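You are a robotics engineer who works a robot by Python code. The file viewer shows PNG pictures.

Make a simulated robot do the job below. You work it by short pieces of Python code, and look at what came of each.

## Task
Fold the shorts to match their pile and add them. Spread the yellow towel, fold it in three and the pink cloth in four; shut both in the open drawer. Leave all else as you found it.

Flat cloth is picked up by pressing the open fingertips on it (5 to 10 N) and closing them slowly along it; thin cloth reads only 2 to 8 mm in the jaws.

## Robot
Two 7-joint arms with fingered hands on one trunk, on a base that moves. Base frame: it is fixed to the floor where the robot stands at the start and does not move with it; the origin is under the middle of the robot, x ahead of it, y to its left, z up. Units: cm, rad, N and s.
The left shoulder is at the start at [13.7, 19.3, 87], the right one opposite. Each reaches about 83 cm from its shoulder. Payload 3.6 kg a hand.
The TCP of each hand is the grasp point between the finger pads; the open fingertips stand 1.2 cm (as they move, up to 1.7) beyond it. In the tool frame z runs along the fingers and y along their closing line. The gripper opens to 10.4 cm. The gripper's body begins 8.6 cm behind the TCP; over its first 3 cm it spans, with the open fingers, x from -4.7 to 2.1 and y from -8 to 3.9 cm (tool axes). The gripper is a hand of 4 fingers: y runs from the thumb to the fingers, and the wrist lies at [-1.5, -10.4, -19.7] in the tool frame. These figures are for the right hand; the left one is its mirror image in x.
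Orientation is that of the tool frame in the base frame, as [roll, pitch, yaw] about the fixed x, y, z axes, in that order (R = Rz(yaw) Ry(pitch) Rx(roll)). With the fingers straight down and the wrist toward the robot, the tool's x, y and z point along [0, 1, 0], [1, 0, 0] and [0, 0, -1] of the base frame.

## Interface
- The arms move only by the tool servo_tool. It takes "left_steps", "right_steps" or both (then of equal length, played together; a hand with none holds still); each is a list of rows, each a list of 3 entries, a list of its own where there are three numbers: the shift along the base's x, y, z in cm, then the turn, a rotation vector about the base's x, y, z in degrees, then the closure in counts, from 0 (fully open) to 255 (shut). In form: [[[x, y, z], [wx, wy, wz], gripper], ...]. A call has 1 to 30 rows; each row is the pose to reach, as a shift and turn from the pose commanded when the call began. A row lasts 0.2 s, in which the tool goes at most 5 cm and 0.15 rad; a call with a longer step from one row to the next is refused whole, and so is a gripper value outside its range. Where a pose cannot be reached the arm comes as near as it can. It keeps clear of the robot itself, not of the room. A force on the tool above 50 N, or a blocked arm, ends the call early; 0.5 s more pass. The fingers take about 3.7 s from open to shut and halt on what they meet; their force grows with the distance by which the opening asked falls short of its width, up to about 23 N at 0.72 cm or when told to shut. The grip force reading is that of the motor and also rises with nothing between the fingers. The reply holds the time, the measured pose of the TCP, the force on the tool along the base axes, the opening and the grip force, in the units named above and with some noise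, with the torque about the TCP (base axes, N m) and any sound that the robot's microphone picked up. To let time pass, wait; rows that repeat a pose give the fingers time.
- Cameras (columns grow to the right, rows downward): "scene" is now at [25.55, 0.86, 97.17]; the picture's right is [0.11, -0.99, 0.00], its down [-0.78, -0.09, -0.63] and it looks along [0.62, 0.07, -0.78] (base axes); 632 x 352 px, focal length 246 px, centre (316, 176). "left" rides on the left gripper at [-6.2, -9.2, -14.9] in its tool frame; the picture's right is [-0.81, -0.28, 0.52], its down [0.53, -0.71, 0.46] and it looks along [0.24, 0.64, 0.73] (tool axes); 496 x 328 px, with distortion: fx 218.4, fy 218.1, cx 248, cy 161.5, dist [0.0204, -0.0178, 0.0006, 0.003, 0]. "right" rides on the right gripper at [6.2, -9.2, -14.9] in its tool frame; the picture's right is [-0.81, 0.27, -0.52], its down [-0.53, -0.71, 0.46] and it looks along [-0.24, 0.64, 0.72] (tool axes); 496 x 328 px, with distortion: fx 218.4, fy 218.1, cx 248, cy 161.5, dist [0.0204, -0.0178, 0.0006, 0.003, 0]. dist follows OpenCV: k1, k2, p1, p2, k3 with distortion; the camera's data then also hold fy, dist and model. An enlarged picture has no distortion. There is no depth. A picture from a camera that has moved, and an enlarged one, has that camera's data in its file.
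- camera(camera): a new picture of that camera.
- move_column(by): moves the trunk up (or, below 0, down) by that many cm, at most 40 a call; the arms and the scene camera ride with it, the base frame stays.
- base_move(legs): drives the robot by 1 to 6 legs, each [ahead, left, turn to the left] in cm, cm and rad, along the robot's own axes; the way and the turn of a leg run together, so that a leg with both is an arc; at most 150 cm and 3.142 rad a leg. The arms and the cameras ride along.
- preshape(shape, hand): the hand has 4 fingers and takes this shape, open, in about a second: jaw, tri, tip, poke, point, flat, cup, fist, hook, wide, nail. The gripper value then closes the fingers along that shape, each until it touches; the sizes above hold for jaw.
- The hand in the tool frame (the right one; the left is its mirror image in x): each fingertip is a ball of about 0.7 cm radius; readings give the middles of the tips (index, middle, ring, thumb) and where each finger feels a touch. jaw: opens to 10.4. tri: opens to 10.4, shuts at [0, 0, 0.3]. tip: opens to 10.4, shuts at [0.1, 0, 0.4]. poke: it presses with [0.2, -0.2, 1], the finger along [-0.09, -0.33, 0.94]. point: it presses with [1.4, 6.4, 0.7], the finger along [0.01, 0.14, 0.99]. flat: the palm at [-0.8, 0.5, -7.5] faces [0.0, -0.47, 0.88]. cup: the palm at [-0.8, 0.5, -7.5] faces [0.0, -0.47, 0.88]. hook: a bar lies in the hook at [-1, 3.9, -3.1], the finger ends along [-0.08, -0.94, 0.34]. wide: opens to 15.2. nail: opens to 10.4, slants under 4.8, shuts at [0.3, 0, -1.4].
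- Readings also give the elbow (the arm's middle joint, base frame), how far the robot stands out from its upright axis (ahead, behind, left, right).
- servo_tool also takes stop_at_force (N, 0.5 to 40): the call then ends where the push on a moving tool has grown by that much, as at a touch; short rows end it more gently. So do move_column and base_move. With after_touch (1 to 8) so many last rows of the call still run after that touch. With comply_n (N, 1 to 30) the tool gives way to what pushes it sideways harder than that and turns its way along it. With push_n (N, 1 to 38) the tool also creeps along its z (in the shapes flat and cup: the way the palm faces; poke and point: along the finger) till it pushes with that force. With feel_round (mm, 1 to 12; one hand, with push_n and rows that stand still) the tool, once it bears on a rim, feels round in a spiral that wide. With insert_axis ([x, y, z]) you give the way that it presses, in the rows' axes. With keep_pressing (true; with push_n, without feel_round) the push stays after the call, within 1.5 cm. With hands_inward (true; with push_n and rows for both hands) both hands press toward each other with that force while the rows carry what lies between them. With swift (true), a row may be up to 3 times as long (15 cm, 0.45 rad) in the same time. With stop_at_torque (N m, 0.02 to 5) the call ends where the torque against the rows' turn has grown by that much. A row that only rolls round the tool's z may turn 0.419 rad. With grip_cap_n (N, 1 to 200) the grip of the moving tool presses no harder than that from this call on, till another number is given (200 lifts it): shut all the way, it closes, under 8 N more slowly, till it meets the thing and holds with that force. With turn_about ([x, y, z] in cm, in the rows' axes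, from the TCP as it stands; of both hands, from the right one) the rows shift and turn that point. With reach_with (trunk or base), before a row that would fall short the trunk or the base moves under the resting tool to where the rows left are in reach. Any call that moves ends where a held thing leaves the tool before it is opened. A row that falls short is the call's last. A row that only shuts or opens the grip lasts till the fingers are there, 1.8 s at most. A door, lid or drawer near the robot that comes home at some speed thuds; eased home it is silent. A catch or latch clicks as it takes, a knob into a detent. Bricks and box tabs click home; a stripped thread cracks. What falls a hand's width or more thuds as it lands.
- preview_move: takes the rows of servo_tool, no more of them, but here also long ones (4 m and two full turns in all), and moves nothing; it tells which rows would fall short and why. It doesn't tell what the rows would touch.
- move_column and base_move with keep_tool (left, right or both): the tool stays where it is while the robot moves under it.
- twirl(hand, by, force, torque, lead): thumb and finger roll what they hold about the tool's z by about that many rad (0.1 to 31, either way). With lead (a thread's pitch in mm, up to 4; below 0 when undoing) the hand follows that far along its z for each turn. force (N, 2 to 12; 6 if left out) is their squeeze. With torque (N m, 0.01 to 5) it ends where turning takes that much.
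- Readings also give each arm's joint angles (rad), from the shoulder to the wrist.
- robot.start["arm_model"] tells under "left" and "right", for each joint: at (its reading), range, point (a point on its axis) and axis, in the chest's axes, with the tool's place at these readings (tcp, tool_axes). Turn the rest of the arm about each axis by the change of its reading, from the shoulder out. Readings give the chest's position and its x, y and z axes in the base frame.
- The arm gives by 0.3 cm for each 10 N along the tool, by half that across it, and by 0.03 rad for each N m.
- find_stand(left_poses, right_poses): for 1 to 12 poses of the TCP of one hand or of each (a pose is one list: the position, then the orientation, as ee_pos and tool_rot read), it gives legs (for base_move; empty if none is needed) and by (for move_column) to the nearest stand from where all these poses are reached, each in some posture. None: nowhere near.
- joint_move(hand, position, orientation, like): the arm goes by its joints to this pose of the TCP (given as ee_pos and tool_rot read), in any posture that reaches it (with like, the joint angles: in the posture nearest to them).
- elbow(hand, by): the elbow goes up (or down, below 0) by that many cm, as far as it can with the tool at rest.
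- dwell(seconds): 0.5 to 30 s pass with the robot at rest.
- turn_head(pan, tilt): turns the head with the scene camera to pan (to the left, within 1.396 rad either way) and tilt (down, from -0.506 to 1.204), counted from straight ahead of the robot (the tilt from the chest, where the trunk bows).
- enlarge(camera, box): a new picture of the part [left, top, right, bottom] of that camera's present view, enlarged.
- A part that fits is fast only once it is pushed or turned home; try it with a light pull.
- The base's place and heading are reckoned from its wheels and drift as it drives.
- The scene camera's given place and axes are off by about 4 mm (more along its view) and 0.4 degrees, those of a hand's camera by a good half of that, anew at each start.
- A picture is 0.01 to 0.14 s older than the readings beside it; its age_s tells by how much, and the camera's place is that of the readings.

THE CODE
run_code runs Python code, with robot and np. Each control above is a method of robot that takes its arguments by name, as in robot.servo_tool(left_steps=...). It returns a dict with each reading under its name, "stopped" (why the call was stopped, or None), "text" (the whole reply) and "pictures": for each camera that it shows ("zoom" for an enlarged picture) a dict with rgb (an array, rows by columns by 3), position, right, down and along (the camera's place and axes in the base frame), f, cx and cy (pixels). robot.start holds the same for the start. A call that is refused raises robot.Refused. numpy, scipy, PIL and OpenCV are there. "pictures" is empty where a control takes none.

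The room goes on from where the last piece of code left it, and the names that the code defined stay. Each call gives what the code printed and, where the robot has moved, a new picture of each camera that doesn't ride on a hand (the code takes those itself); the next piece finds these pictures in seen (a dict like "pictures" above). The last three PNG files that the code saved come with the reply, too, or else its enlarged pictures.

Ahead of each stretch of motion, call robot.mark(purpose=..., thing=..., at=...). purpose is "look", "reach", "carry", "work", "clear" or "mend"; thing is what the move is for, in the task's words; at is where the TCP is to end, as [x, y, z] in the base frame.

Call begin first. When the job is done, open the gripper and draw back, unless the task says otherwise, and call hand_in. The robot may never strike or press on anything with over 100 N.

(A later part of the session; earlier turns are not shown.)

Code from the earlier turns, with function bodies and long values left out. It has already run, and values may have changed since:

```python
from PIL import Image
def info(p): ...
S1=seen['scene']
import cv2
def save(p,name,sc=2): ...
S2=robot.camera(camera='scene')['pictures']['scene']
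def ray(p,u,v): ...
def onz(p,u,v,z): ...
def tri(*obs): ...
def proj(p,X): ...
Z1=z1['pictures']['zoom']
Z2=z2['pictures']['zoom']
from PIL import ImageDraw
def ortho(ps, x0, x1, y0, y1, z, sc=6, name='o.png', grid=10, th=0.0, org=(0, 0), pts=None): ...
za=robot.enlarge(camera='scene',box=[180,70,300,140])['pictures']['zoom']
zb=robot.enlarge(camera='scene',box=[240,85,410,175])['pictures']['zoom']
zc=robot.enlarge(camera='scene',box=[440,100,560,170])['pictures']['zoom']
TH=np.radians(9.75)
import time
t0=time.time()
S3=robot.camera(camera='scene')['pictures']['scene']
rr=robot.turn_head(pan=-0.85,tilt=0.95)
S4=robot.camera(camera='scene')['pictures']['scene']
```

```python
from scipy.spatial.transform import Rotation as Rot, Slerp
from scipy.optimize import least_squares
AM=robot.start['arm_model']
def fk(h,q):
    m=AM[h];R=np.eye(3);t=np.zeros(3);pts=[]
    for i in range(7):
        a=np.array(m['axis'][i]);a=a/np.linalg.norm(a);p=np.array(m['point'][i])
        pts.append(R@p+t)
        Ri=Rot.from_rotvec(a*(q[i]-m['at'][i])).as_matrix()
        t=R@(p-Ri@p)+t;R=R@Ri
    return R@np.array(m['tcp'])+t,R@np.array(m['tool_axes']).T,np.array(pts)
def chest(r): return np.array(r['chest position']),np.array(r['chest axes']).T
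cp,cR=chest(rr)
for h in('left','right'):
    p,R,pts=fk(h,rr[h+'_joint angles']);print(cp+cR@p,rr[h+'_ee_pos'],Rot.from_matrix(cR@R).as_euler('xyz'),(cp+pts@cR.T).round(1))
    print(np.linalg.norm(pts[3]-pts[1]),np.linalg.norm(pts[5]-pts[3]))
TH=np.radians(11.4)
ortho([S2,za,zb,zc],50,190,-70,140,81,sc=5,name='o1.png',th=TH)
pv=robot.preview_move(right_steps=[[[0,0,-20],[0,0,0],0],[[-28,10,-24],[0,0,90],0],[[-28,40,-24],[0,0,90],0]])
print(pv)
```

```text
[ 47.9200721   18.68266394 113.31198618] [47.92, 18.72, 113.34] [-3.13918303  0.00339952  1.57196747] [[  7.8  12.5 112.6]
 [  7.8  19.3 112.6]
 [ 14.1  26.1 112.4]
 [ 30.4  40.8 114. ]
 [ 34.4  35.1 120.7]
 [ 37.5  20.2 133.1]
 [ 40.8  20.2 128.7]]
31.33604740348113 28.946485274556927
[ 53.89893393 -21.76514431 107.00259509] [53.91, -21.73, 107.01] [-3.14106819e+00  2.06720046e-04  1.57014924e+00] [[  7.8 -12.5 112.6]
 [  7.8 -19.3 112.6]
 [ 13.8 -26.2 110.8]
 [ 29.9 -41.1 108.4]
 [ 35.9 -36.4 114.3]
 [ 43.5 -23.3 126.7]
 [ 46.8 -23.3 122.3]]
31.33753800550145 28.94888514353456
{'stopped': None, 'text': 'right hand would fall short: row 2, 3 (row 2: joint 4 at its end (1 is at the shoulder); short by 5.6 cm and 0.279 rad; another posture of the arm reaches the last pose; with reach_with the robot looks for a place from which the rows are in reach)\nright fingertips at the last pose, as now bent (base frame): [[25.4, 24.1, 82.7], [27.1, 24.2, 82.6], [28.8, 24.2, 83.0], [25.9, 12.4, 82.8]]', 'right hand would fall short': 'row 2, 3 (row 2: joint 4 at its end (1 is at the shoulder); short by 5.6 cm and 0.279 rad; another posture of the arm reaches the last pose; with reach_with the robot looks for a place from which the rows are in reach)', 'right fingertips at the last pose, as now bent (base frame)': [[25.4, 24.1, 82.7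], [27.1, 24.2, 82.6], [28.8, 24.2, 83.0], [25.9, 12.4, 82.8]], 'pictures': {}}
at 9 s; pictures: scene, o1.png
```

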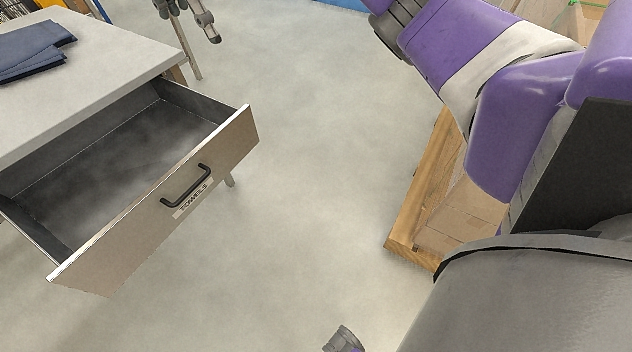

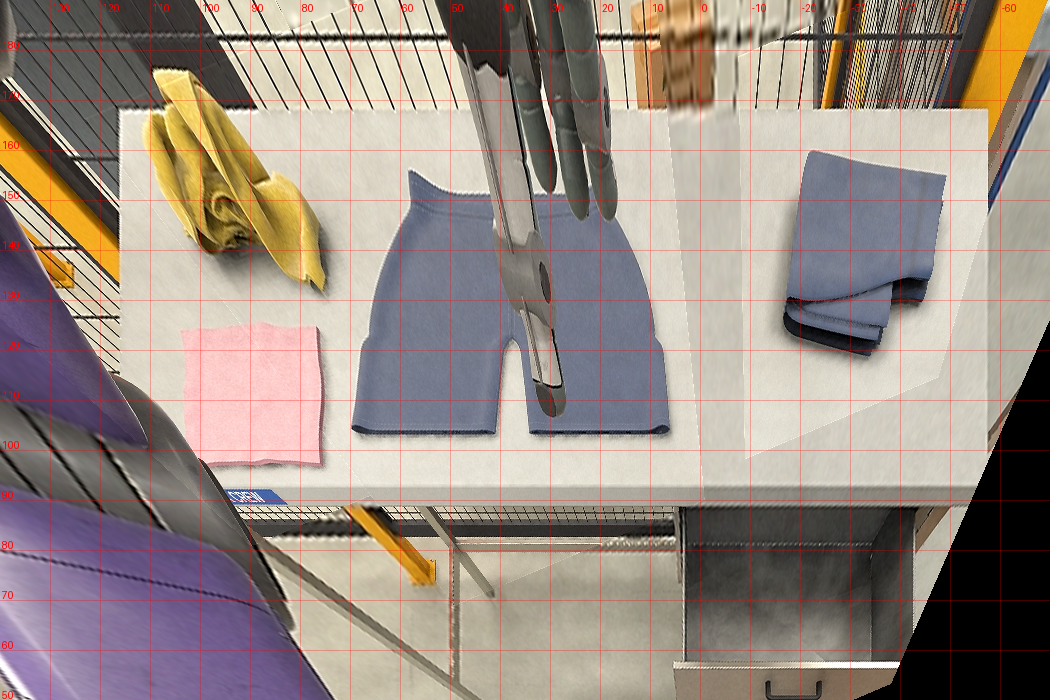

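```python
RD=np.array([[0,1,0],[1,0,0],[0,0,-1.]]).T
def Rz(d): return Rot.from_euler('z',d,degrees=True).as_matrix()
def Rx(d): return Rot.from_euler('x',d,degrees=True).as_matrix()
def Ry(d): return Rot.from_euler('y',d,degrees=True).as_matrix()
def toolR(yaw,pitch=0,roll=0):
    # yaw: heading of thumb->fingers; pitch>0: fingertips point ahead (to the fingers' side); roll>0: fingertips point to the left of that heading
    return Rz(yaw)@Ry(-pitch)@Rx(roll)@RD
LIM={h:np.array(AM[h]['range']) for h in AM}
_AX={h:np.array(AM[h]['axis'])/np.linalg.norm(AM[h]['axis'],axis=1)[:,None] for h in AM}
_PT={h:np.array(AM[h]['point']) for h in AM};_AT={h:np.array(AM[h]['at']) for h in AM}
def _rod(a,t):
    K=np.array([[0,-a[2],a[1]],[a[2],0,-a[0]],[-a[1],a[0],0]]);return np.eye(3)+np.sin(t)*K+(1-np.cos(t))*K@K
def fkJ(h,q):
    R=np.eye(3);t=np.zeros(3);P=[];A=[]
    for i in range(7):
        a=_AX[h][i];p=_PT[h][i];P.append(R@p+t);A.append(R@a)
        Ri=_rod(a,q[i]-_AT[h][i]);t=R@(p-Ri@p)+t;R=R@Ri
    p=R@np.array(AM[h]['tcp'])+t;P=np.array(P);A=np.array(A)
    return p,R@np.array(AM[h]['tool_axes']).T,P,np.vstack([np.cross(A,p-P).T,A.T])
def ik(h,p,R,q0,qpref=None,it=80):
    q=np.array(q0,float);lo,hi=LIM[h][:,0]+.03,LIM[h][:,1]-.03;W=np.array([1,1,1,20,20,20.])
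    for k in range(it):
        pp,RR,P,J=fkJ(h,q);e=np.r_[p-pp,Rot.from_matrix(R@RR.T).as_rotvec()]*W;J=J*W[:,None]
        free=np.ones(7,bool)
        for _ in range(3):
            Jf=J*free;Ji=Jf.T@np.linalg.inv(Jf@Jf.T+2*np.eye(6));dq=Ji@e
            if qpref is not None and k<it-15: dq+=(np.eye(7)-Ji@Jf)@((qpref-q)*free)*.2
            bad=((q<=lo+1e-6)&(dq<0))|((q>=hi-1e-6)&(dq>0))
            if not (bad&free).any():break
            free&=~bad
        dq*=min(1,.3/max(1e-9,np.abs(dq).max()));q=np.clip(q+dq,lo,hi)
        if np.abs(dq).max()<1e-4:break
    pp,RR,P,J=fkJ(h,q)
    return q,np.linalg.norm(p-pp)+20*Rot.from_matrix(R@RR.T).magnitude(),P
def chest_rel(z):
    zs=[88.42,113.67,131.4];xs=[12.57,6.34,0.];bs=[44.66,31.08,18.]
    return np.array([np.interp(z,zs,xs),0,z]),Ry(np.interp(z,zs,bs))
QN={'left':np.array([1.2,.7,-.5,1.5,.5,-.8,.5]),'right':np.array([1.2,.7,-.5,1.5,.5,-.8,.5])}
def test(h,stand,cz,p,R,q0=None,v=True):
    c,cR=chest_rel(cz);B=Rz(stand[2]);c=B@c+np.array([stand[0],stand[1],0]);cR=B@cR
    q,e,P=ik(h,cR.T@(np.array(p,float)-c),cR.T@R,QN[h] if q0 is None else q0,QN[h])
    P=c+P@cR.T;Pr=(P-np.array([stand[0],stand[1],0]))@B
    m=np.minimum(q-LIM[h][:,0],LIM[h][:,1]-q)
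    if v:print(h,np.round(p,0),'err %.1f'%e,'q',q.round(2),'marg %.2f j%d'%(m.min(),m.argmin()+1),'elb',Pr[3].round(0),'wr',Pr[5].round(0))
    return q,e,P
for cz in(113.7,120):
  print(cz)
  for st,A,B,RA,RB in(((78,40,-25),(150,21,82),(106,9,82),toolR(-60),toolR(70)),((78,40,-25),(150,25,96),(106,23,106),toolR(-60,10),toolR(70,-10)),((78,70,-25),(150,54,83),(106,67,83),toolR(-60,30),toolR(70,-30))):
    test('left',st,cz,A,RA);test('right',st,cz,B,RB)
```

```text
113.7
left [150  21  82] err 0.2 q [ 1.65  0.21 -0.57  0.69  0.88 -1.09 -0.48] marg 0.61 j2 elb [ 37.  24. 101.] wr [ 65.  20. 102.]
right [106   9  82] err 0.1 q [ 0.97  0.95 -0.54  2.09  1.57 -1.4  -0.89] marg 0.43 j4 elb [ 18. -44.  96.] wr [ 41. -26. 102.]
left [150  25  96] err 0.1 q [ 1.66  0.45 -0.55  1.15  1.03 -1.25 -0.3 ] marg 0.75 j6 elb [ 35.  31. 102.] wr [ 61.  26. 114.]
right [106  23 106] err 0.0 q [ 1.86  0.46 -0.71  2.23  1.82 -1.83  0.1 ] marg 0.18 j6 elb [ 36. -31. 107.] wr [ 35. -10. 127.]
left [150  54  83] err 0.2 q [ 1.25  0.45 -0.45  1.18  1.24 -0.69 -0.67] marg 0.86 j2 elb [29. 32. 93.] wr [57. 28. 95.]
right [106  67  83] err 0.0 q [ 1.49 -0.   -1.38  2.05  1.03 -1.87  0.21] marg 0.14 j6 elb [ 34. -16.  95.] wr [ 28.  10. 105.]
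120
left [150  21  82] err 2.4 q [ 1.59  0.1  -0.55  0.36  0.91 -0.88 -0.68] marg 0.33 j4 elb [ 35.  21. 108.] wr [ 63.  20. 102.]
right [106   9  82] err 0.1 q [ 0.87  0.88 -0.63  1.9   1.49 -1.33 -1.04] marg 0.61 j4 elb [ 17. -42. 101.] wr [ 41. -26. 102.]
left [150  25  96] err 0.1 q [ 1.54  0.38 -0.54  0.96  1.02 -1.11 -0.45] marg 0.78 j2 elb [ 33.  29. 107.] wr [ 61.  26. 114.]
right [106  23 106] err 0.0 q [ 1.61  0.53 -0.79  2.25  1.65 -1.75 -0.05] marg 0.25 j6 elb [ 32. -33. 110.] wr [ 35. -10. 127.]
left [150  54  83] err 0.3 q [ 1.21  0.26 -0.23  0.81  1.31 -0.7  -1.11] marg 0.66 j2 elb [29. 27. 99.] wr [57. 28. 95.]
right [106  67  83] err 0.0 q [ 1.31  0.06 -1.43  1.92  0.89 -1.74  0.05] marg 0.26 j6 elb [ 30. -18.  99.] wr [ 28.  10. 105.]
at 9 s; pictures: none, as the robot has not moved
```

```python
def T2B(p):
    p=np.array(p,float);q=p.copy();c,s_=np.cos(TH),np.sin(TH);q[...,0]=c*p[...,0]-s_*p[...,1];q[...,1]=s_*p[...,0]+c*p[...,1];return q
def B2T(p):
    p=np.array(p,float);q=p.copy();c,s_=np.cos(TH),np.sin(TH);q[...,0]=c*p[...,0]+s_*p[...,1];q[...,1]=-s_*p[...,0]+c*p[...,1];return q
RT=lambda:Rz(np.degrees(TH))
ST={}
def upd(r):
    for k,v in r.items():
        if k not in('pictures','text'):ST[k]=v
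    return r
upd(rr)
def pos(h):return B2T(ST[h+'_ee_pos'])
def rot(h):return RT().T@Rot.from_euler('xyz',ST[h+'_tool_rot']).as_matrix()
def stand():
    x,y,a=ST['robot x, y, heading'];p=B2T([x,y]);return np.array([p[0],p[1],np.degrees(a-TH)])
def show(r=None):
    if r is not None: print('stopped:',r['stopped'],'| t',r.get('time'))
    for h in('left','right'):
        print(h,'T',pos(h).round(1),'F',(RT().T@np.array(ST[h+'_wrist_force'])).round(1),'gap',ST[h+'_finger_gap'],'grip',ST[h+'_grip_force'],'elb',B2T(ST[h+'_elbow']).round(0),'q',np.round(ST[h+'_joint angles'],2))
    print('stand',stand().round(1),'chest z',ST['chest position'][2])
    if r is not None:
        known=('time','left_ee','left_tool','left_wrist_force','left_torque','left_finger_gap','left_grip','left_shape','left_fingertips','left_joint','left_elbow','right_ee','right_tool','right_wrist_force','right_torque','right_finger_gap','right_grip','right_shape','right_fingertips','right_joint','right_elbow','trunk travel','robot x','stands out','chest','head pan')
        for ln in r['text'].split('\n'):
            if not ln.startswith(known):print('  >',ln)
def legs_to(*goals,arc=True):
    cur=stand();L=[]
    for g in goals:
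        g=np.array(g,float);d=Rz(-cur[2])[:2,:2]@(g[:2]-cur[:2]);t=np.radians(g[2]-cur[2])
        if arc and abs(t)>1e-4:
            V=np.array([[np.sin(t),-(1-np.cos(t))],[1-np.cos(t),np.sin(t)]])/t;d=np.linalg.solve(V,d)
        L.append([round(float(d[0]),2),round(float(d[1]),2),round(float(t),4)]);cur=g
    return L
def mark(p,t,at): robot.mark(purpose=p,thing=t,at=[round(float(x),1) for x in T2B(at)])
def cam(n='scene'): return robot.camera(camera=n)['pictures'][n]
def zoom(box,n='scene'): return robot.enlarge(camera=n,box=[int(round(b)) for b in box])['pictures']['zoom']
mark('reach','shorts',[106,9,90])
upd(robot.turn_head(pan=0.36,tilt=0.85))
L=legs_to((45,42,-25));print(L)
r=upd(robot.base_move(legs=L));show(r)
```

```text
[[30.05, 54.03, -0.2394]]
stopped: None | t 16.5
left T [ 96.5  36.9 113.3] F [0.  0.1 0.1] gap 10.36 grip 0.1 elb [ 90.  64. 114.] q [ 2.08  0.83 -0.77  2.05  1.28 -1.99  0.98]
right T [ 85.4  -2.5 107. ] F [0.2 0.3 0.2] gap 10.36 grip 0.0 elb [ 56. -10. 108.] q [ 1.82  0.83 -0.69  1.94  1.05 -1.85  0.77]
stand [ 45.   39.3 -24.1] chest z 113.66
at 16 s; pictures: scene
```

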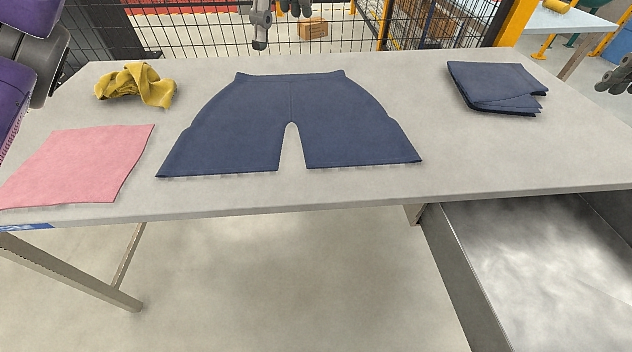

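```python
S5=seen['scene'];print(info(S5))
L5=cam('left');R5=cam('right')
Zs=zoom([145,50,435,200]);Zp=zoom([440,52,560,120]);Zw=zoom([225,55,355,110]);Zh=zoom([290,115,430,185]);Zy=zoom([80,55,190,117])
save(Zp,'zp.png',2);save(R5,'r5.png')
ortho([S5,Zs,Zp,Zy,Zw,Zh],80,180,-70,125,81,sc=6,name='o1.png',th=TH)
```

```text
{'position': [54.48, 46.33, 123.99], 'right': [0.1351, -0.9908, -0.0002], 'down': [-0.7432, -0.1012, -0.6614], 'along': [0.6553, 0.0895, -0.75], 'f': 246.5, 'cx': 316.0, 'cy': 176.0, 'age_s': 0.022}
at 16 s; pictures: zp.png, r5.png, o1.png
```

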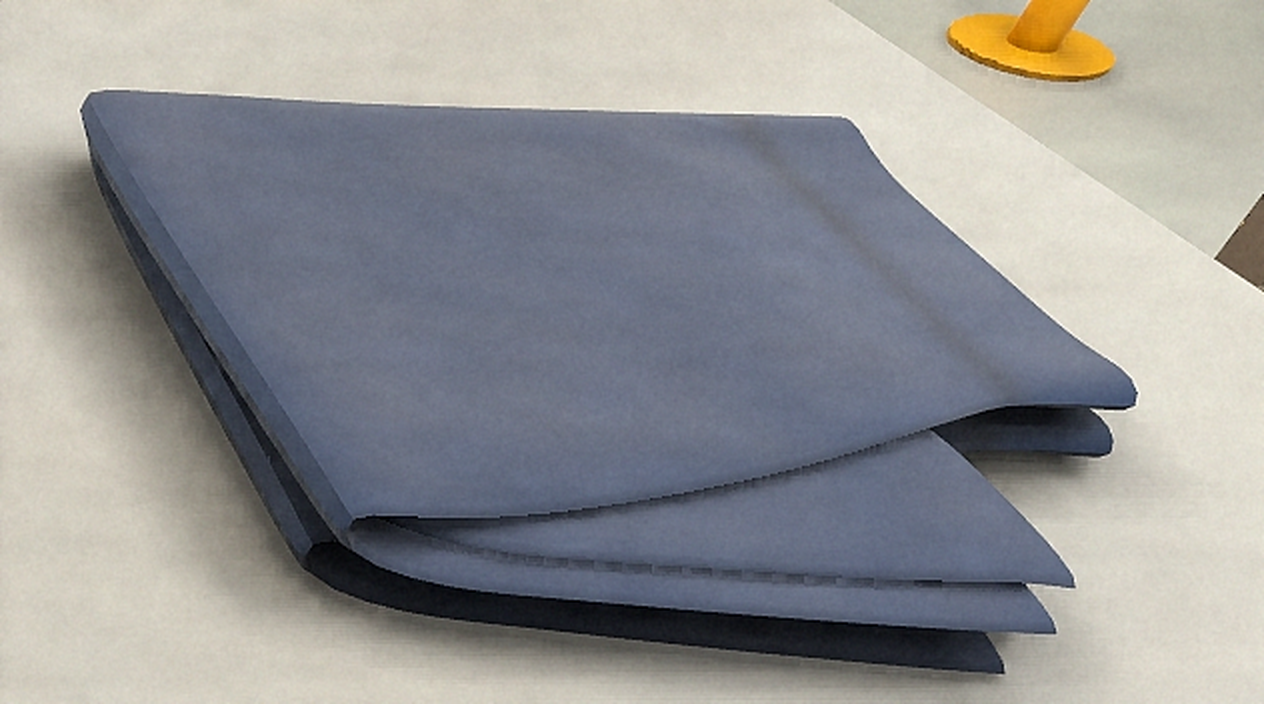

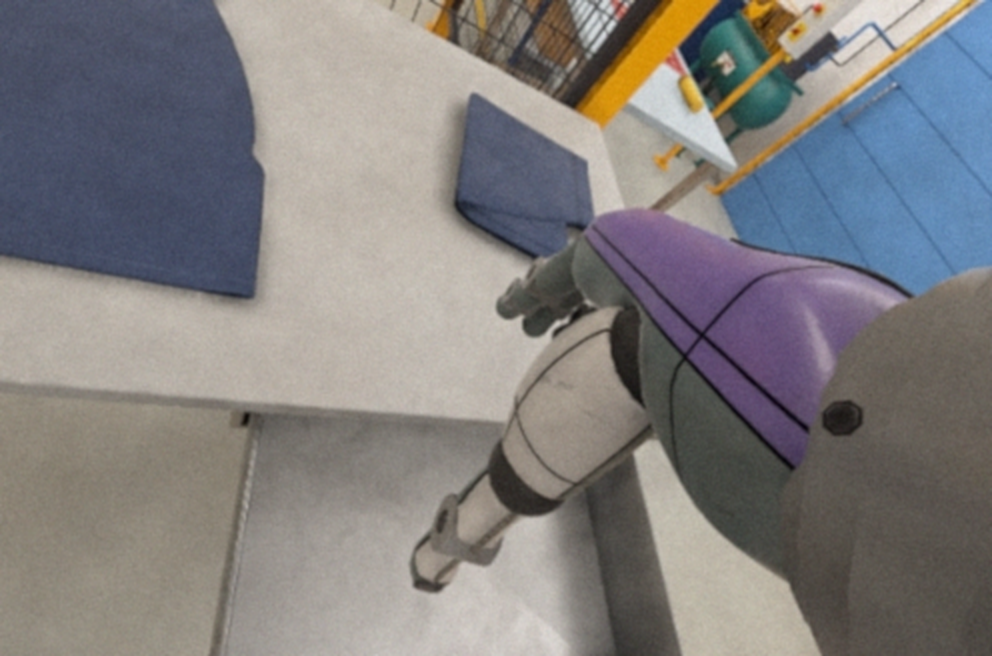

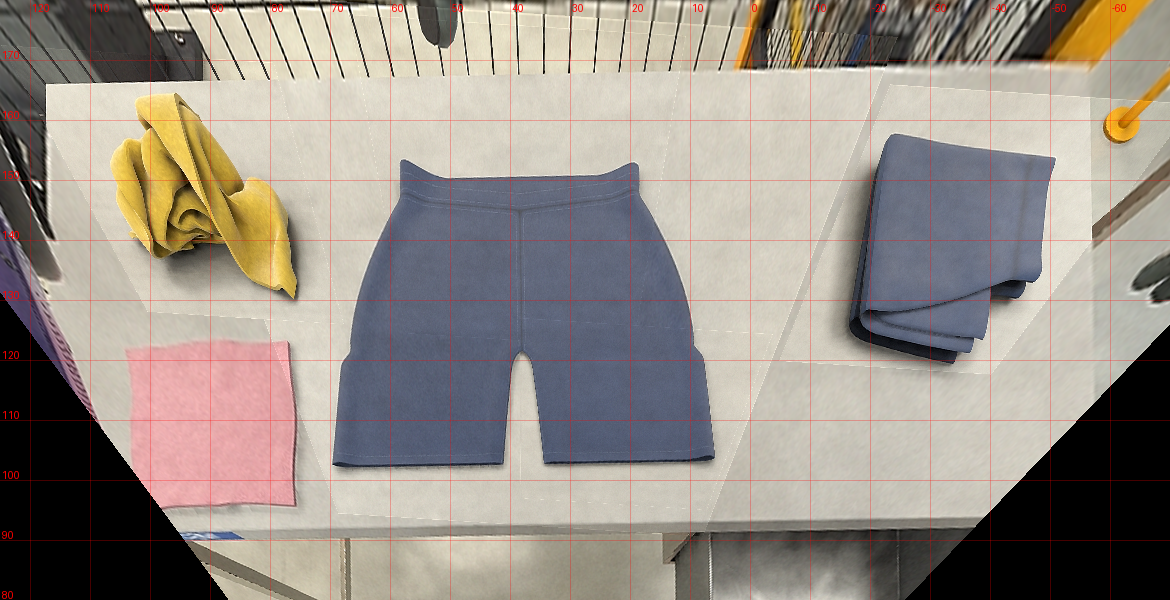

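```python
def triT(*o):
    X,e=tri(*o);return B2T(X).round(1),e
def T_at(p,u,v,z):return B2T(onz(p,u,v,z)).round(1)
def pix(p,XT):return proj(p,T2B(XT))[0].round(1)
u=pix(Zh,[103.3,6.2,81])[0];print(u)
print('hem corner',triT((Zh,*u),(R5,252/2,297/2)))
u=pix(Zh,[121.8,9.6,81])[0]
print('notch',triT((Zh,*u),(R5,254/2,152/2)))
print('pile far-left top',triT((Zp,92/2,92/2),(R5,473/2,93/2)),triT((Zp,92/2,92/2),(Z1,123,99)))
print('pile near-left top',triT((Zp,352/2,520/2),(R5,457/2,201/2)),triT((Zp,352/2,520/2),(Z1,121,215)))
print('pile far-right top',triT((Zp,848/2,118/2),(R5,587/2,160/2)),triT((Zp,848/2,118/2),(Z1,410,97)))
print('pile waist near',triT((Zp,1137/2,400/2),(Z1,442,170)))
print('pile hem near top',triT((Zp,1075/2,587/2),(Z1,378,224)),'bottom',triT((Zp,1004/2,672/2),(Z1,360,255)))
print('table far right',triT((S5,515,48),(R5,602/2,126/2)))
save(Zh,'zh.png',2);save(Zw,'zw.png',2);save(L5,'l5.png')
```

```text
[593.7 230.4]
hem corner (array([102.9,   6.8,  81.9]), [0.31, 0.31])
notch (array([121.6,   9.8,  81.4]), [0.19, 0.19])
pile far-left top (array([146.8, -17.2,  85.6]), [0.25, 0.25]) (array([151.9, -20.1,  83.5]), [0.11, 0.11])
pile near-left top (array([120.6, -13. ,  86. ]), [0.05, 0.05]) (array([124.6, -16.3,  83.3]), [0.1, 0.1])
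pile far-right top (array([140.4, -38.5,  87.3]), [0.04, 0.04]) (array([149.4, -47.1,  82.8]), [0.18, 0.18])
pile waist near (array([130. , -43.9,  82.9]), [0.15, 0.15])
pile hem near top (array([120.9, -35.8,  82.6]), [0.2, 0.2]) bottom (array([119.5, -34. ,  80.7]), [0.2, 0.2])
table far right (array([157.8, -48.5,  85.4]), [0.21, 0.21])
at 16 s; pictures: zh.png, zw.png, l5.png
```

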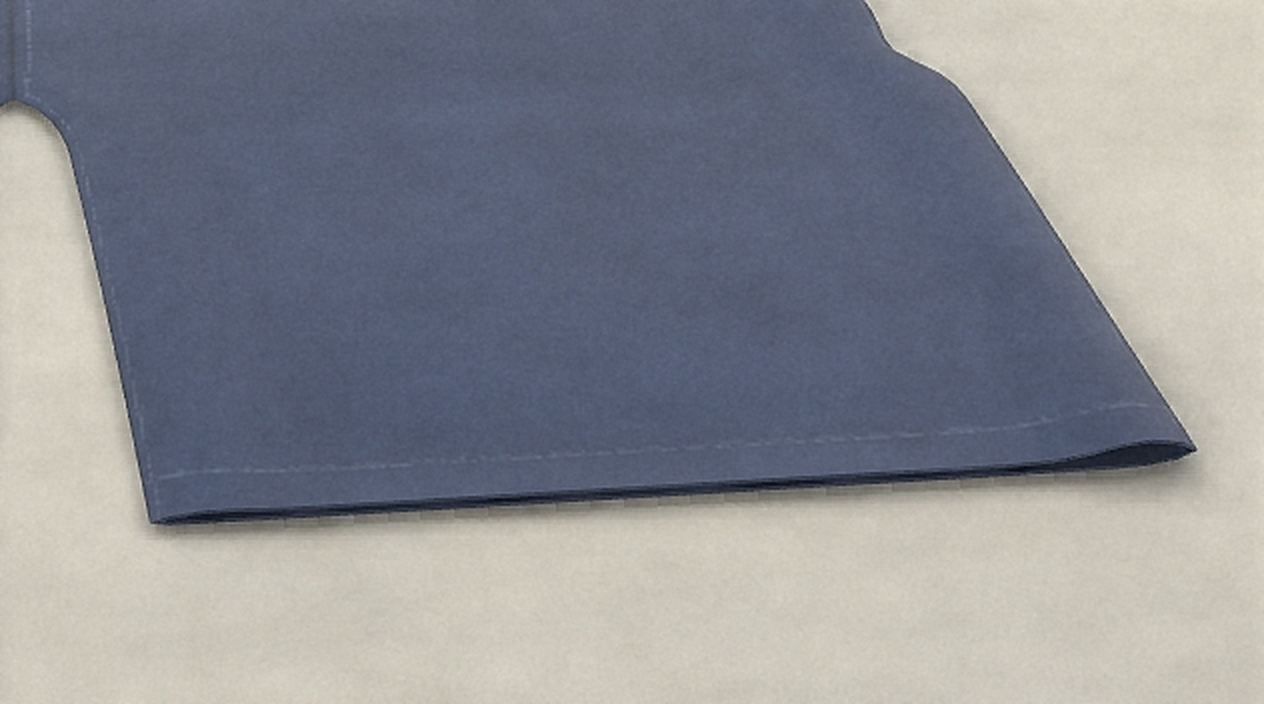

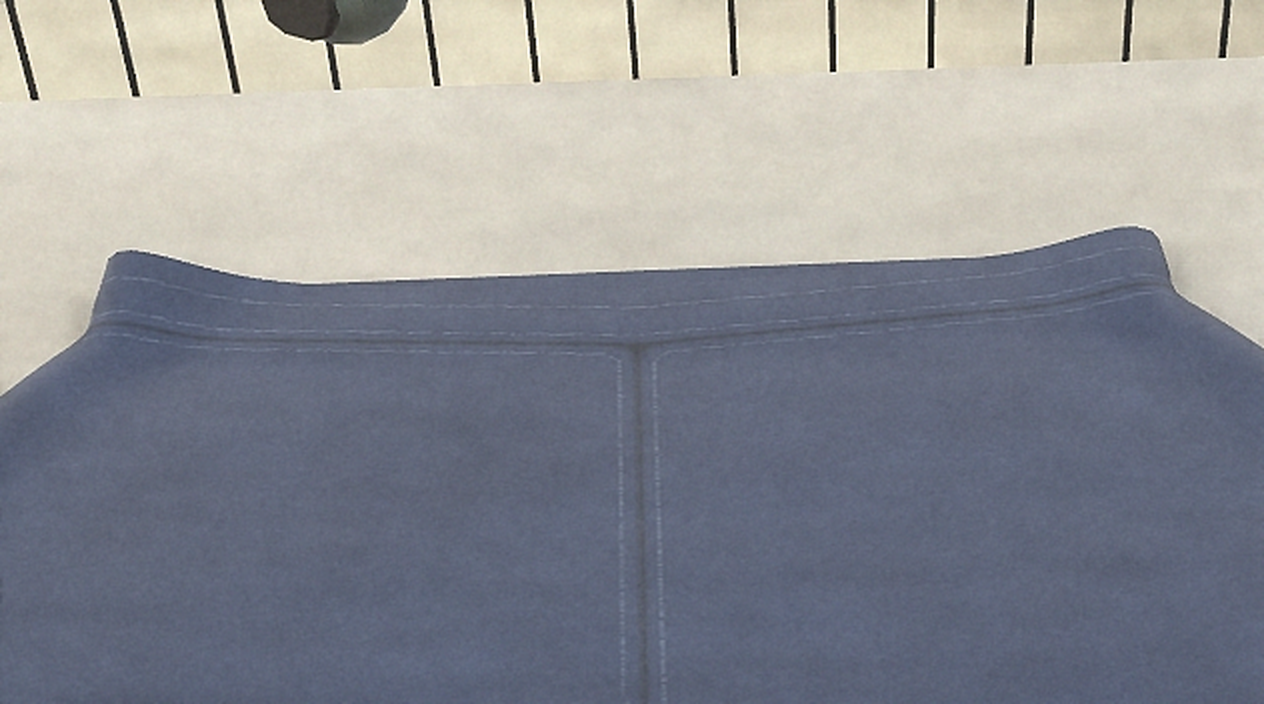

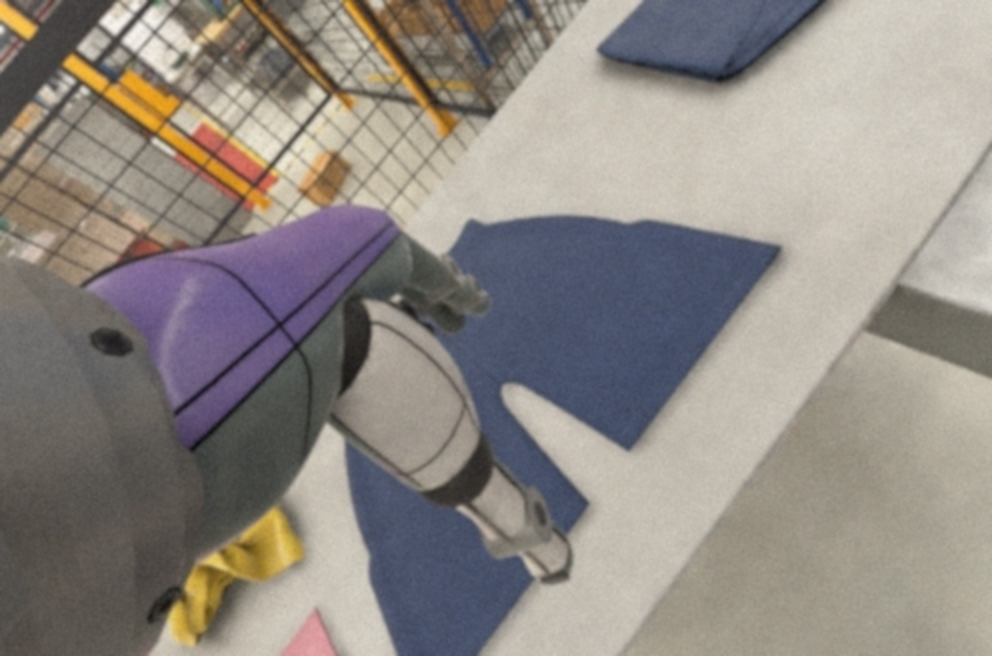

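```python
mark('reach','shorts',[106,9,90])
L=legs_to((77,41,-24.1));print(L)
r=upd(robot.base_move(legs=L));show(r)
upd(robot.turn_head(pan=0.2,tilt=0.98))
S6=cam();L6=cam('left');R6=cam('right')
ortho([S6],80,180,-30,110,81,sc=7,name='o1.png',th=TH)
```

```text
[[28.54, 14.6, -0.0007]]
stopped: None | t 19.1
left T [127.9  38.9 113.4] F [-0.1  0.1 -0.3] gap 10.36 grip 0.0 elb [121.  66. 114.] q [ 2.08  0.83 -0.77  2.05  1.28 -1.99  0.98]
right T [117.3  -0.6 107. ] F [-0.1  0.2  0.5] gap 10.36 grip 0.1 elb [ 88.  -9. 108.] q [ 1.82  0.83 -0.69  1.94  1.05 -1.85  0.77]
stand [ 76.4  40.7 -23.7] chest z 113.66
at 20 s; pictures: scene, o1.png
```

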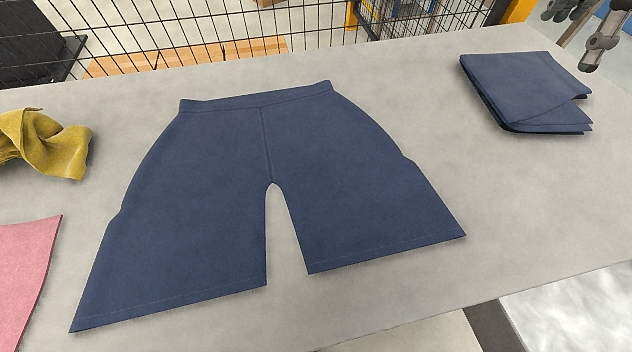

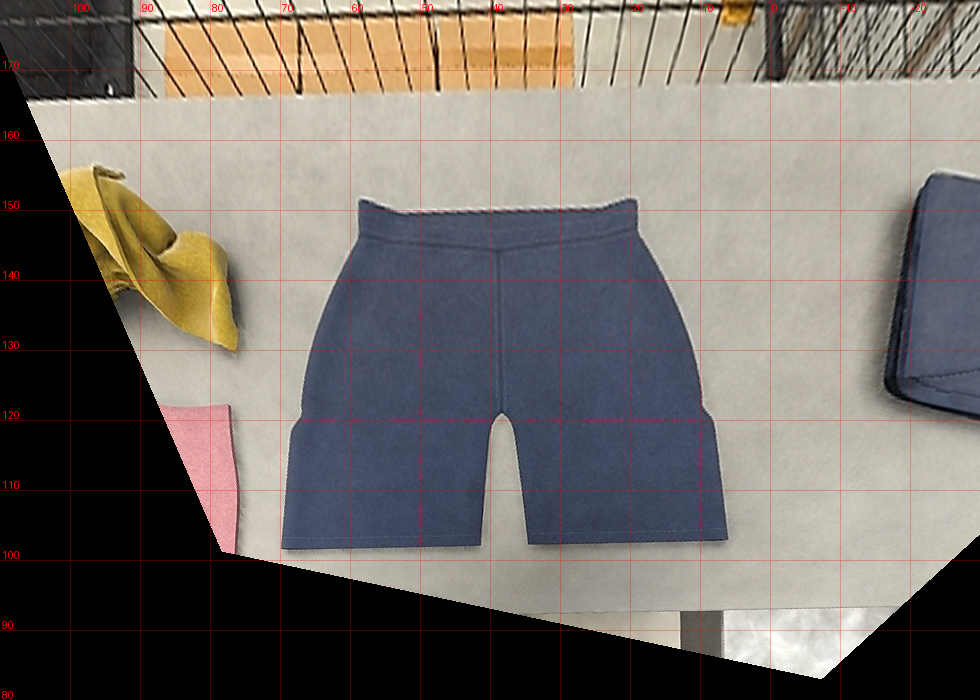

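```python
from scipy.interpolate import CubicSpline,PchipInterpolator
GR={'left':0,'right':0}
def g_of(gap): return int(round(np.clip(255*(1-gap/10.36),0,255)))
def mkpath(h,wps,us=None,start=None):
    p0,R0_=(pos(h),rot(h)) if start is None else start
    P=[p0];V=[np.zeros(3)];G=[GR[h]];Rl=R0_
    for w in wps:
        P.append(P[-1] if w[0] is None else np.array(w[0],float))
        R=w[1] if len(w)>1 and w[1] is not None else Rl;Rl=R
        v=Rot.from_matrix(R@R0_.T).as_rotvec()
        if np.linalg.norm(v)>1e-6:
            v2=v-2*np.pi*v/np.linalg.norm(v)
            if np.linalg.norm(v2-V[-1])<np.linalg.norm(v-V[-1]):v=v2
        V.append(v);G.append(w[2] if len(w)>2 and w[2] is not None else G[-1])
    P=np.array(P)-p0;V=np.array(V)
    if us is None:
        d=np.maximum(np.linalg.norm(np.diff(P,axis=0),axis=1),30*np.linalg.norm(np.diff(V,axis=0),axis=1))+1e-3;us=np.r_[0,np.cumsum(d)]/d.sum()
    else: us=np.r_[0,us]
    f=PchipInterpolator(us,np.c_[P,V,G]);return f
def mkrows(left=None,right=None,v=4.0,w=0.13,n=None,us=None,ease=True,hold=0):
    F={h:mkpath(h,x,us) for h,x in(('left',left),('right',right)) if x is not None}
    uu=np.linspace(0,1,401);cost=np.zeros(400)
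    for f in F.values():
        Y=f(uu);dr=(Rot.from_rotvec(Y[1:,3:6])*Rot.from_rotvec(Y[:-1,3:6]).inv()).magnitude()
        cost=np.maximum(cost,np.maximum(np.linalg.norm(np.diff(Y[:,:3],axis=0),axis=1)/v,dr/w))
    cost=cost+1e-4;C=np.r_[0,np.cumsum(cost)]
    if n is None:n=max(2,int(np.ceil(C[-1]+(2 if ease else 0))))
    wt=np.ones(n)
    if ease and n>=6: wt[0]=wt[-1]=.35;wt[1]=wt[-2]=.75
    elif ease and n>=3: wt[0]=wt[-1]=.5
    U=np.interp(np.cumsum(wt)/wt.sum()*C[-1],C,uu);out={}
    for h,f in F.items():
        Y=f(U);rows=[[(RT()@y[:3]).round(3).tolist(),np.degrees(RT()@y[3:6]).round(3).tolist(),int(round(np.clip(y[6],0,255)))] for y in Y]
        out[h+'_steps']=rows+[rows[-1]]*hold
    return out
def send(rows,quiet=False,**kw):
    n=len(next(iter(rows.values())))
    k=int(np.ceil(n/30));b=[round(i*n/k) for i in range(k+1)]
    for i in range(k):
        a={}
        for key,R_ in rows.items():
            part=R_[b[i]:b[i+1]]
            if i>0:
                o=R_[b[i]-1];Ro=Rot.from_rotvec(o[1],degrees=True).inv()
                part=[[(np.array(x[0])-o[0]).tolist(),(Rot.from_rotvec(x[1],degrees=True)*Ro).as_rotvec(degrees=True).tolist(),x[2]] for x in part]
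            a[key]=part
        r=upd(robot.servo_tool(**a,**kw))
        for key in a:GR[key[:-6]]=a[key][-1][2]
        if r['stopped']:break
    if not quiet:show(r)
    return r
def thin(rows,m=30):
    n=len(next(iter(rows.values())))
    if n<=m:return rows
    idx=np.round(np.linspace(0,n-1,m)).astype(int);return {k:[v[i] for i in idx] for k,v in rows.items()}
def pv(rows):
    t=robot.preview_move(**thin(rows))['text']
    print(len(next(iter(rows.values()))),'rows:',' | '.join(l for l in t.split('\n') if 'fingertips' not in l));return 'would fall short' not in t
def move(left=None,right=None,v=4.0,w=0.13,n=None,us=None,ease=True,hold=0,force=False,**kw):
    rows=mkrows(left,right,v,w,n,us,ease,hold)
    if not pv(rows) and not force: print('NOT SENT');return None
    return send(rows,**kw)
def tips(h): return pos(h)+np.array(ST[h+'_fingertips'])@rot(h).T
RA=toolR(-60);RB=toolR(75)
g=g_of(5.6)
pv(mkrows(left=[((146.5,20.6,86),RA,g),((146.5,20.6,82),)],right=[((105.5,8.5,86),RB,g),((105.5,8.5,82),)]))
for d in(24,28,32):
  print(d)
  pv(mkrows(left=[((146.5,20.6,84),RA,g),((146.5,38.85-d/2,92),Rx(-8)@RA),((146.3,56.5-d,85),Rx(-28)@RA)],right=[((105.5,8.5,84),RB,g),((105.5,38-d/2,104),Rx(-8)@RB),((104.5,67-d,84),Rx(-25)@RB)],us=[.4,.7,1]))
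```

```text
18 rows: every row is in reach
24
30 rows: every row is in reach
28
29 rows: every row is in reach
32
28 rows: every row is in reach
at 20 s; pictures: scene
```

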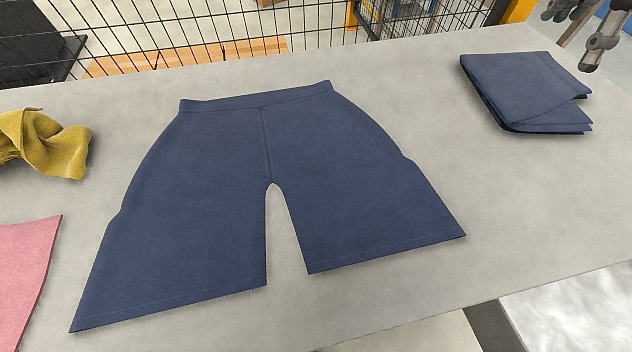

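```python
mark('reach','shorts',[105.5,8.5,85])
r=move(left=[((144,23,96),RA,g),((146.5,20.6,85.5),)],right=[((106.5,7.5,94),RB,g),((105.5,8.5,85.5),)],us=[.7,1])
print(ST['left_fingertips'],ST['right_fingertips']);print(tips('left').round(1),tips('right').round(1))
def look(pts,size=30,name=None,n='scene',sc=2,marks=None):
    p=cam(n);u=pix(p,pts)[0];d=np.linalg.norm(T2B(pts)-p['position']);hw=size/2*p['f']/d
    h,w=p['rgb'].shape[:2];hw=min(hw,w/2);hh=hw*h/w
    cx=np.clip(u[0],hw,w-hw);cy=np.clip(u[1],hh,h-hh)
    z=zoom([cx-hw,cy-hh,cx+hw,cy+hh],n)
    if name:
        im=Image.fromarray(z['rgb']);im=im.resize((int(im.width*sc),int(im.height*sc)),Image.LANCZOS)
        if marks is not None:
            d_=ImageDraw.Draw(im)
            for q in pix(z,marks)*sc:d_.ellipse([q[0]-3,q[1]-3,q[0]+3,q[1]+3],outline=(0,255,0))
        im.save(name)
    return z
def dn(P,z):
    P=np.array(P,float).copy();P[...,2]=z;return P
tl,tr=tips('left'),tips('right')
zl=look([146.5,20.6,83],28,'a.png',marks=np.r_[tl,dn(tl,81)]);zr=look([105.5,8.5,83],28,'b.png',marks=np.r_[tr,dn(tr,81)])
def hands(name='h.png',z=None):
    ims=[];ps=[]
    for h in('left','right'):
        p=cam(h);ps.append(p);im=Image.fromarray(p['rgb']).resize((744,492),Image.LANCZOS)
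        if z is not None:
            d_=ImageDraw.Draw(im);t=tips(h)
            for q in pix(p,np.r_[t,dn(t,z)])*1.5:d_.ellipse([q[0]-3,q[1]-3,q[0]+3,q[1]+3],outline=(0,255,0))
        ims.append(np.array(im))
    Image.fromarray(np.hstack(ims)).save(name);return ps
L7,R7=hands(z=81)
```

```text
19 rows: every row is in reach
stopped: None | t 24.5
left T [146.5  20.6  85.5] F [0.  0.1 0. ] gap 5.56 grip 0.0 elb [121.  50. 104.] q [ 1.8   0.3  -1.06  0.8   1.23 -1.02 -0.26]
right T [105.5   8.5  85.5] F [-0.1 -0.3  0.1] gap 5.56 grip 0.0 elb [77. -8. 99.] q [ 1.12  1.01 -0.59  2.04  1.71 -1.45 -0.96]
stand [ 76.5  40.7 -23.7] chest z 113.65
  > left joints allow a turn about the tool's z of: [0.175, -1.571]
  > right joints allow a turn about the tool's z of: [1.222, -2.618]
[[-0.57, 3.49, 0.41], [1.09, 3.55, 0.42], [2.67, 3.62, 0.02], [-0.03, -3.65, 0.32]] [[0.61, 3.53, 0.38], [-1.01, 3.43, 0.38], [-2.67, 3.65, 0.02], [0.02, -3.61, 0.26]]
[[147.7  17.3  85.1]
 [149.2  18.1  85. ]
 [150.6  18.8  85.4]
 [144.6  23.7  85.2]] [[105.8  12.1  85.1]
 [107.3  11.5  85.1]
 [109.   11.3  85.5]
 [104.5   5.   85.2]]
at 24 s; pictures: scene, a.png, b.png, h.png
```

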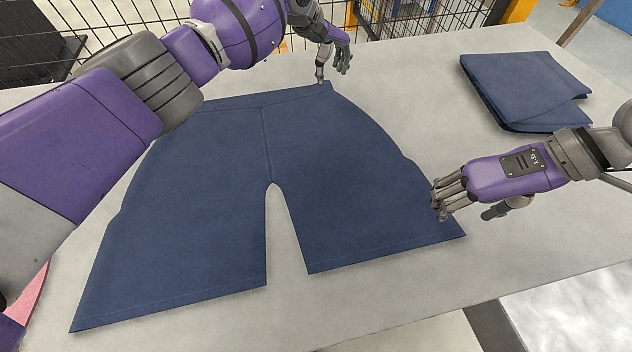

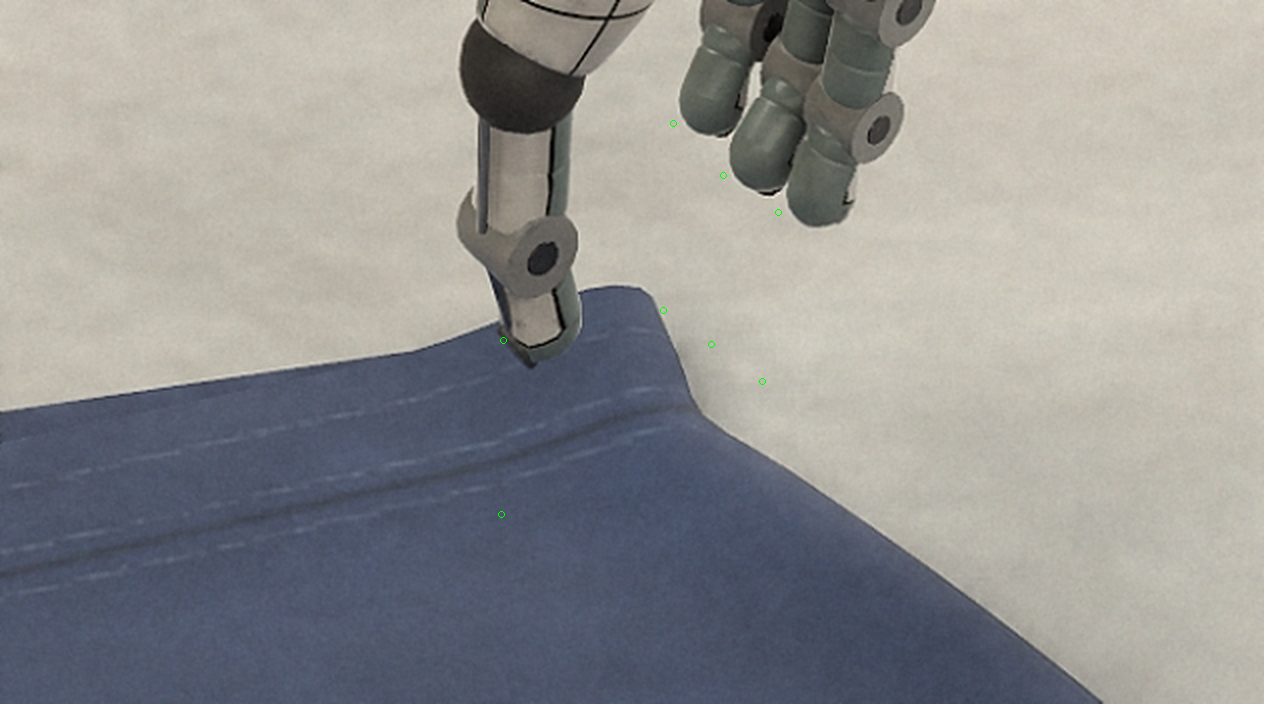

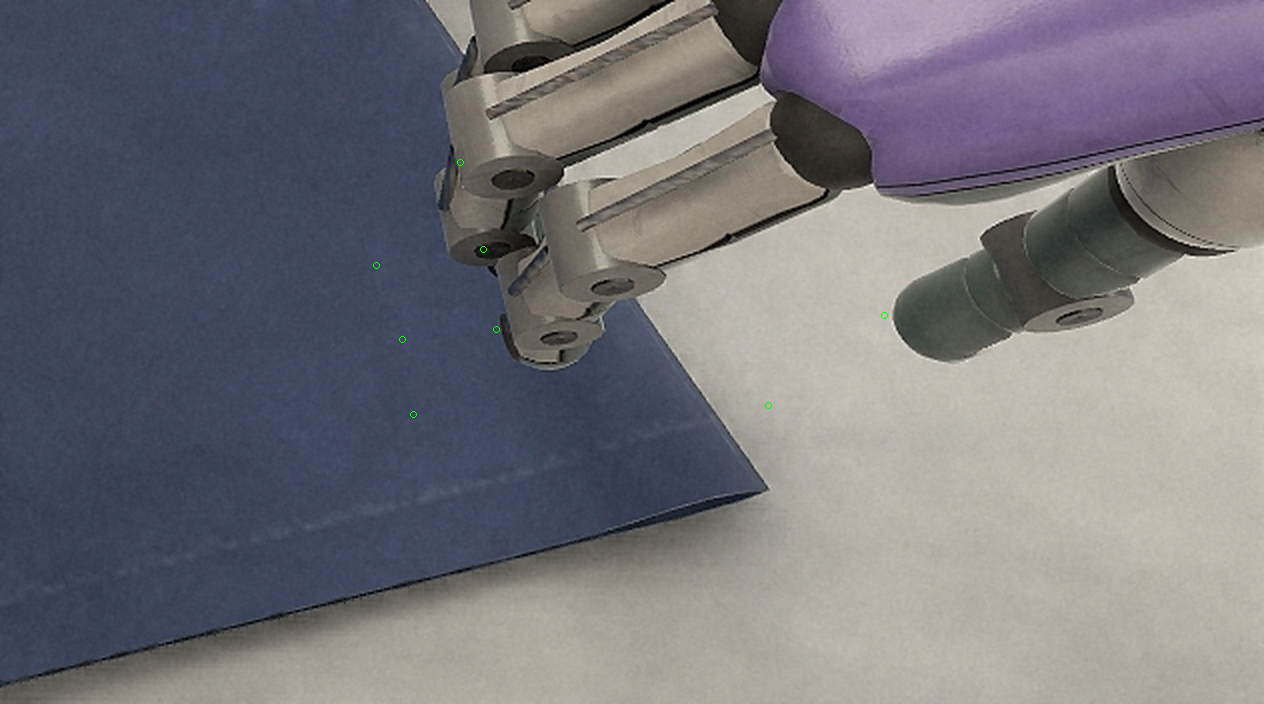

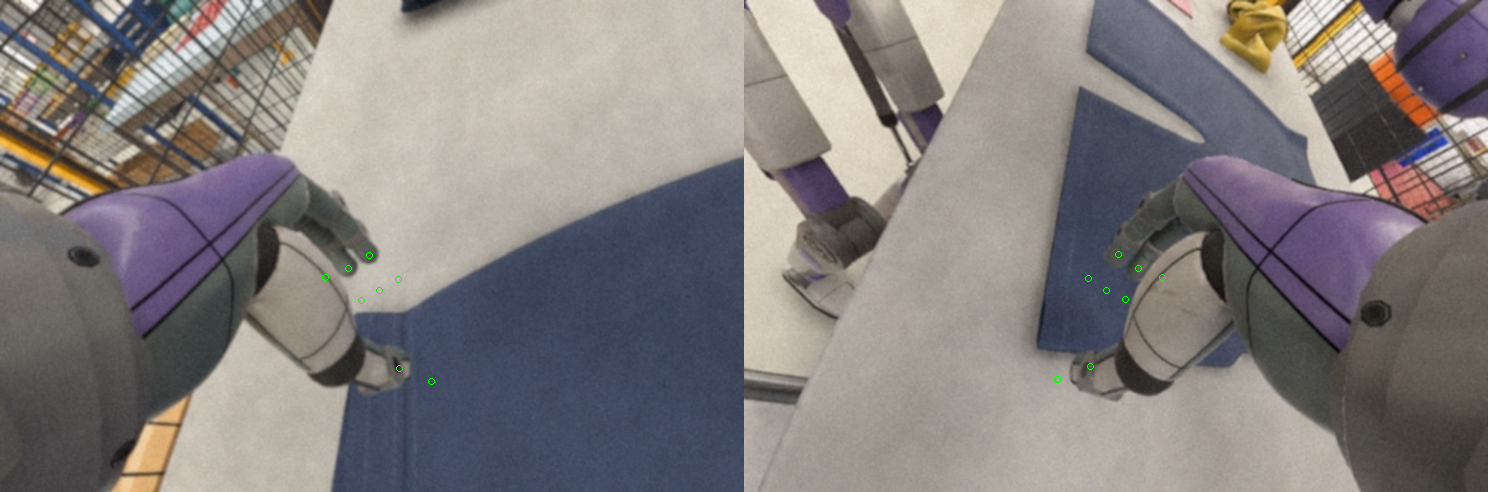

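```python
OBS=[(zl,T2B(tl[2]),709/2,105/2,.15),(zl,T2B(tl[1]),760/2,161/2,.15),(zl,T2B(tl[0]),817/2,196/2,.15),(zl,T2B(tl[3]),548/2,330/2,.2),(zr,T2B(tr[0]),548/2,330/2,.25),(zr,T2B(tr[3]),940/2,317/2,.15)]
CAL=np.zeros(6)
def cal(p,x=None):
    if p.get('dist') is not None or p.get('hand') or p.get('cal'):return p
    x=CAL if x is None else x
    M=np.array([p['right'],p['down'],p['along']]).T;q=dict(p);q['position']=np.array(p['position'])+M@x[:3]
    M2=M@Rot.from_rotvec(x[3:],degrees=True).as_matrix();q['right'],q['down'],q['along']=M2.T;q['cal']=True;return q
def fitcal():
    global CAL
    def res(x):
        e=list(x/np.array([.4,.4,.6,.4,.4,.4]))
        for p,X,u,v,sg in OBS:
            p=dict(p);
            if p.get('cal'): p=p['raw']
            uv,z=proj(cal(p,x),X);e+=list((uv[0]-[u,v])*z[0]/p['f']/sg)
        return np.array(e)
    s_=least_squares(res,CAL);CAL=s_.x;print('cal',CAL.round(2),'res',s_.fun.round(1))
fitcal()
def cam(n='scene'):
    p=robot.camera(camera=n)['pictures'][n]
    if n!='scene':return p
    q=cal(p);q['raw']=p;return q
def zoom(box,n='scene'):
    p=robot.enlarge(camera=n,box=[int(round(b)) for b in box])['pictures']['zoom']
    if n!='scene':p['hand']=True;return p
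    q=cal(p);q['raw']=p;return q
zlc,zrc=cal(zl),cal(zr)
print('hem corner',triT((zrc,768/2,489/2),(R7,(1037-744)/1.5,348/1.5)))
print('waist notch',triT((zlc,697/2,408/2),(L7,408/1.5,311/1.5)))
print('waist corner',triT((zlc,650/2,294/2),(L7,355/1.5,313/1.5)))
S7=cam()
print('inner hem',triT((S7,308.5,274.5),(R7,(1080-744)/1.5,87/1.5)),triT((S7,266,286),(R7,(1087-744)/1.5,49/1.5)))
S6c=cal(S6)
for nme,u in(('hemL',(69,333)),('hemR',(466.5,237)),('crotch',(273,183)),('waistL',(181,100)),('waistR',(330,81)),('waist mid',(260,92))):print(nme,T_at(S6c,*u,81.3))
```

```text
cal [-0.37  0.02  0.42 -0.08 -0.34  0.01] res [-0.9  0.   0.7 -0.2 -0.9  0.   0.3  0.4  0.2 -0.1 -0.   0.1 -0.8 -0.3
 -0.3 -0.  -0.1 -0.1]
hem corner (array([103.1,   6.6,  80.6]), [0.09, 0.09])
waist notch (array([146.5,  19.8,  81.3]), [0.1, 0.1])
waist corner (array([151.1,  19.7,  80.9]), [0.02, 0.02])
inner hem (array([102.7,  35.1,  79.9]), [0.04, 0.04]) (array([102.3,  42. ,  80.5]), [0.04, 0.04])
hemL [101.7  69.9  81.3]
hemR [102.8   7.3  81.3]
crotch [120.8  38.8  81.3]
waistL [150.6  59.   81.3]
waistR [150.2  20.   81.3]
waist mid [149.6  39.   81.3]
at 24 s; pictures: none, as the robot has not moved
```

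```python
mark('reach','shorts',[105.8,9.0,81.3])
r=move(left=[((147.0,21.1,83),),((147.0,21.1,80.4),)],right=[((105.8,9.0,83),),((105.8,9.0,80.4),)],v=.8,stop_at_force=3)
print(r['text'])
```

```text
9 rows: every row is in reach
stopped: stopped in row 9 (right hand): the force on the tool changed by as much as was asked; the commanded pose now lies on the row's line, as far along as the tool got | t 27.2
left T [147.   21.1  81.4] F [0.4 0.  0.5] gap 5.6 grip 0.1 elb [120.  49. 103.] q [ 1.75  0.26 -1.04  0.69  1.23 -0.95 -0.37]
right T [105.8   9.   81.3] F [ 0.2 -0.1  2.4] gap 5.53 grip 0.0 elb [76. -7. 97.] q [ 1.05  0.98 -0.63  1.99  1.63 -1.39 -1.02]
stand [ 76.5  40.7 -23.7] chest z 113.65
  > left joints allow a turn about the tool's z of: [0.175, -1.396]
  > right joints allow a turn about the tool's z of: [2.094, -2.793]
  > stopped in row 9 (right hand): the force on the tool changed by as much as was asked; the commanded pose now lies on the row's line, as far along as the tool got
time: 27.2
left_ee_pos: [139.9, 49.77, 81.35]
left_tool_rot: [-3.138, 0.002, 0.723]
left_wrist_force: [0.4, 0.1, 0.5]
left_torque: [-0.01, 0.03, -0.02]
left_finger_gap: 5.6
left_grip_force: 0.1
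left_shape: jaw
left_fingertips: [[-0.57, 3.49, 0.41], [1.09, 3.55, 0.42], [2.67, 3.62, 0.02], [-0.03, -3.65, 0.32]]
left_joint angles: [1.749, 0.255, -1.037, 0.688, 1.234, -0.948, -0.367]
left_elbow: [108.4, 71.6, 103.0]
right_ee_pos: [101.95, 29.76, 81.34]
right_tool_rot: [3.142, 0.005, 3.077]
right_wrist_force: [0.2, -0.1, 2.4]
right_torque: [0.07, -0.03, 0.0]
right_finger_gap: 5.53
right_grip_force: 0.0
right_shape: jaw
right_fingertips: [[0.61, 3.53, 0.38], [-1.01, 3.43, 0.38], [-2.67, 3.65, 0.02], [0.02, -3.61, 0.26]]
right_joint angles: [1.054, 0.979, -0.627, 1.991, 1.634, -1.393, -1.018]
right_elbow: [76.3, 8.0, 97.4]
left joints allow a turn about the tool's z of: [0.175, -1.396]
right joints allow a turn about the tool's z of: [2.094, -2.793]
trunk travel left (down, up): [-35.9, 17.7]
robot x, y, heading: [66.91, 55.03, -0.214]
stands out: [80.0, 27.0, 32.0, 52.0]
chest position: [72.84, 53.99, 113.65]
chest axes: [[0.8372, -0.1806, -0.5161], [0.2109, 0.9775, 0.0], [0.5045, -0.1088, 0.8565]]
head pan, tilt: [0.202, 0.979]
stopped in row 9 (right hand): the force on the tool changed by as much as was asked; the commanded pose now lies on the row's line, as far along as the tool got
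at 27 s; pictures: scene
```

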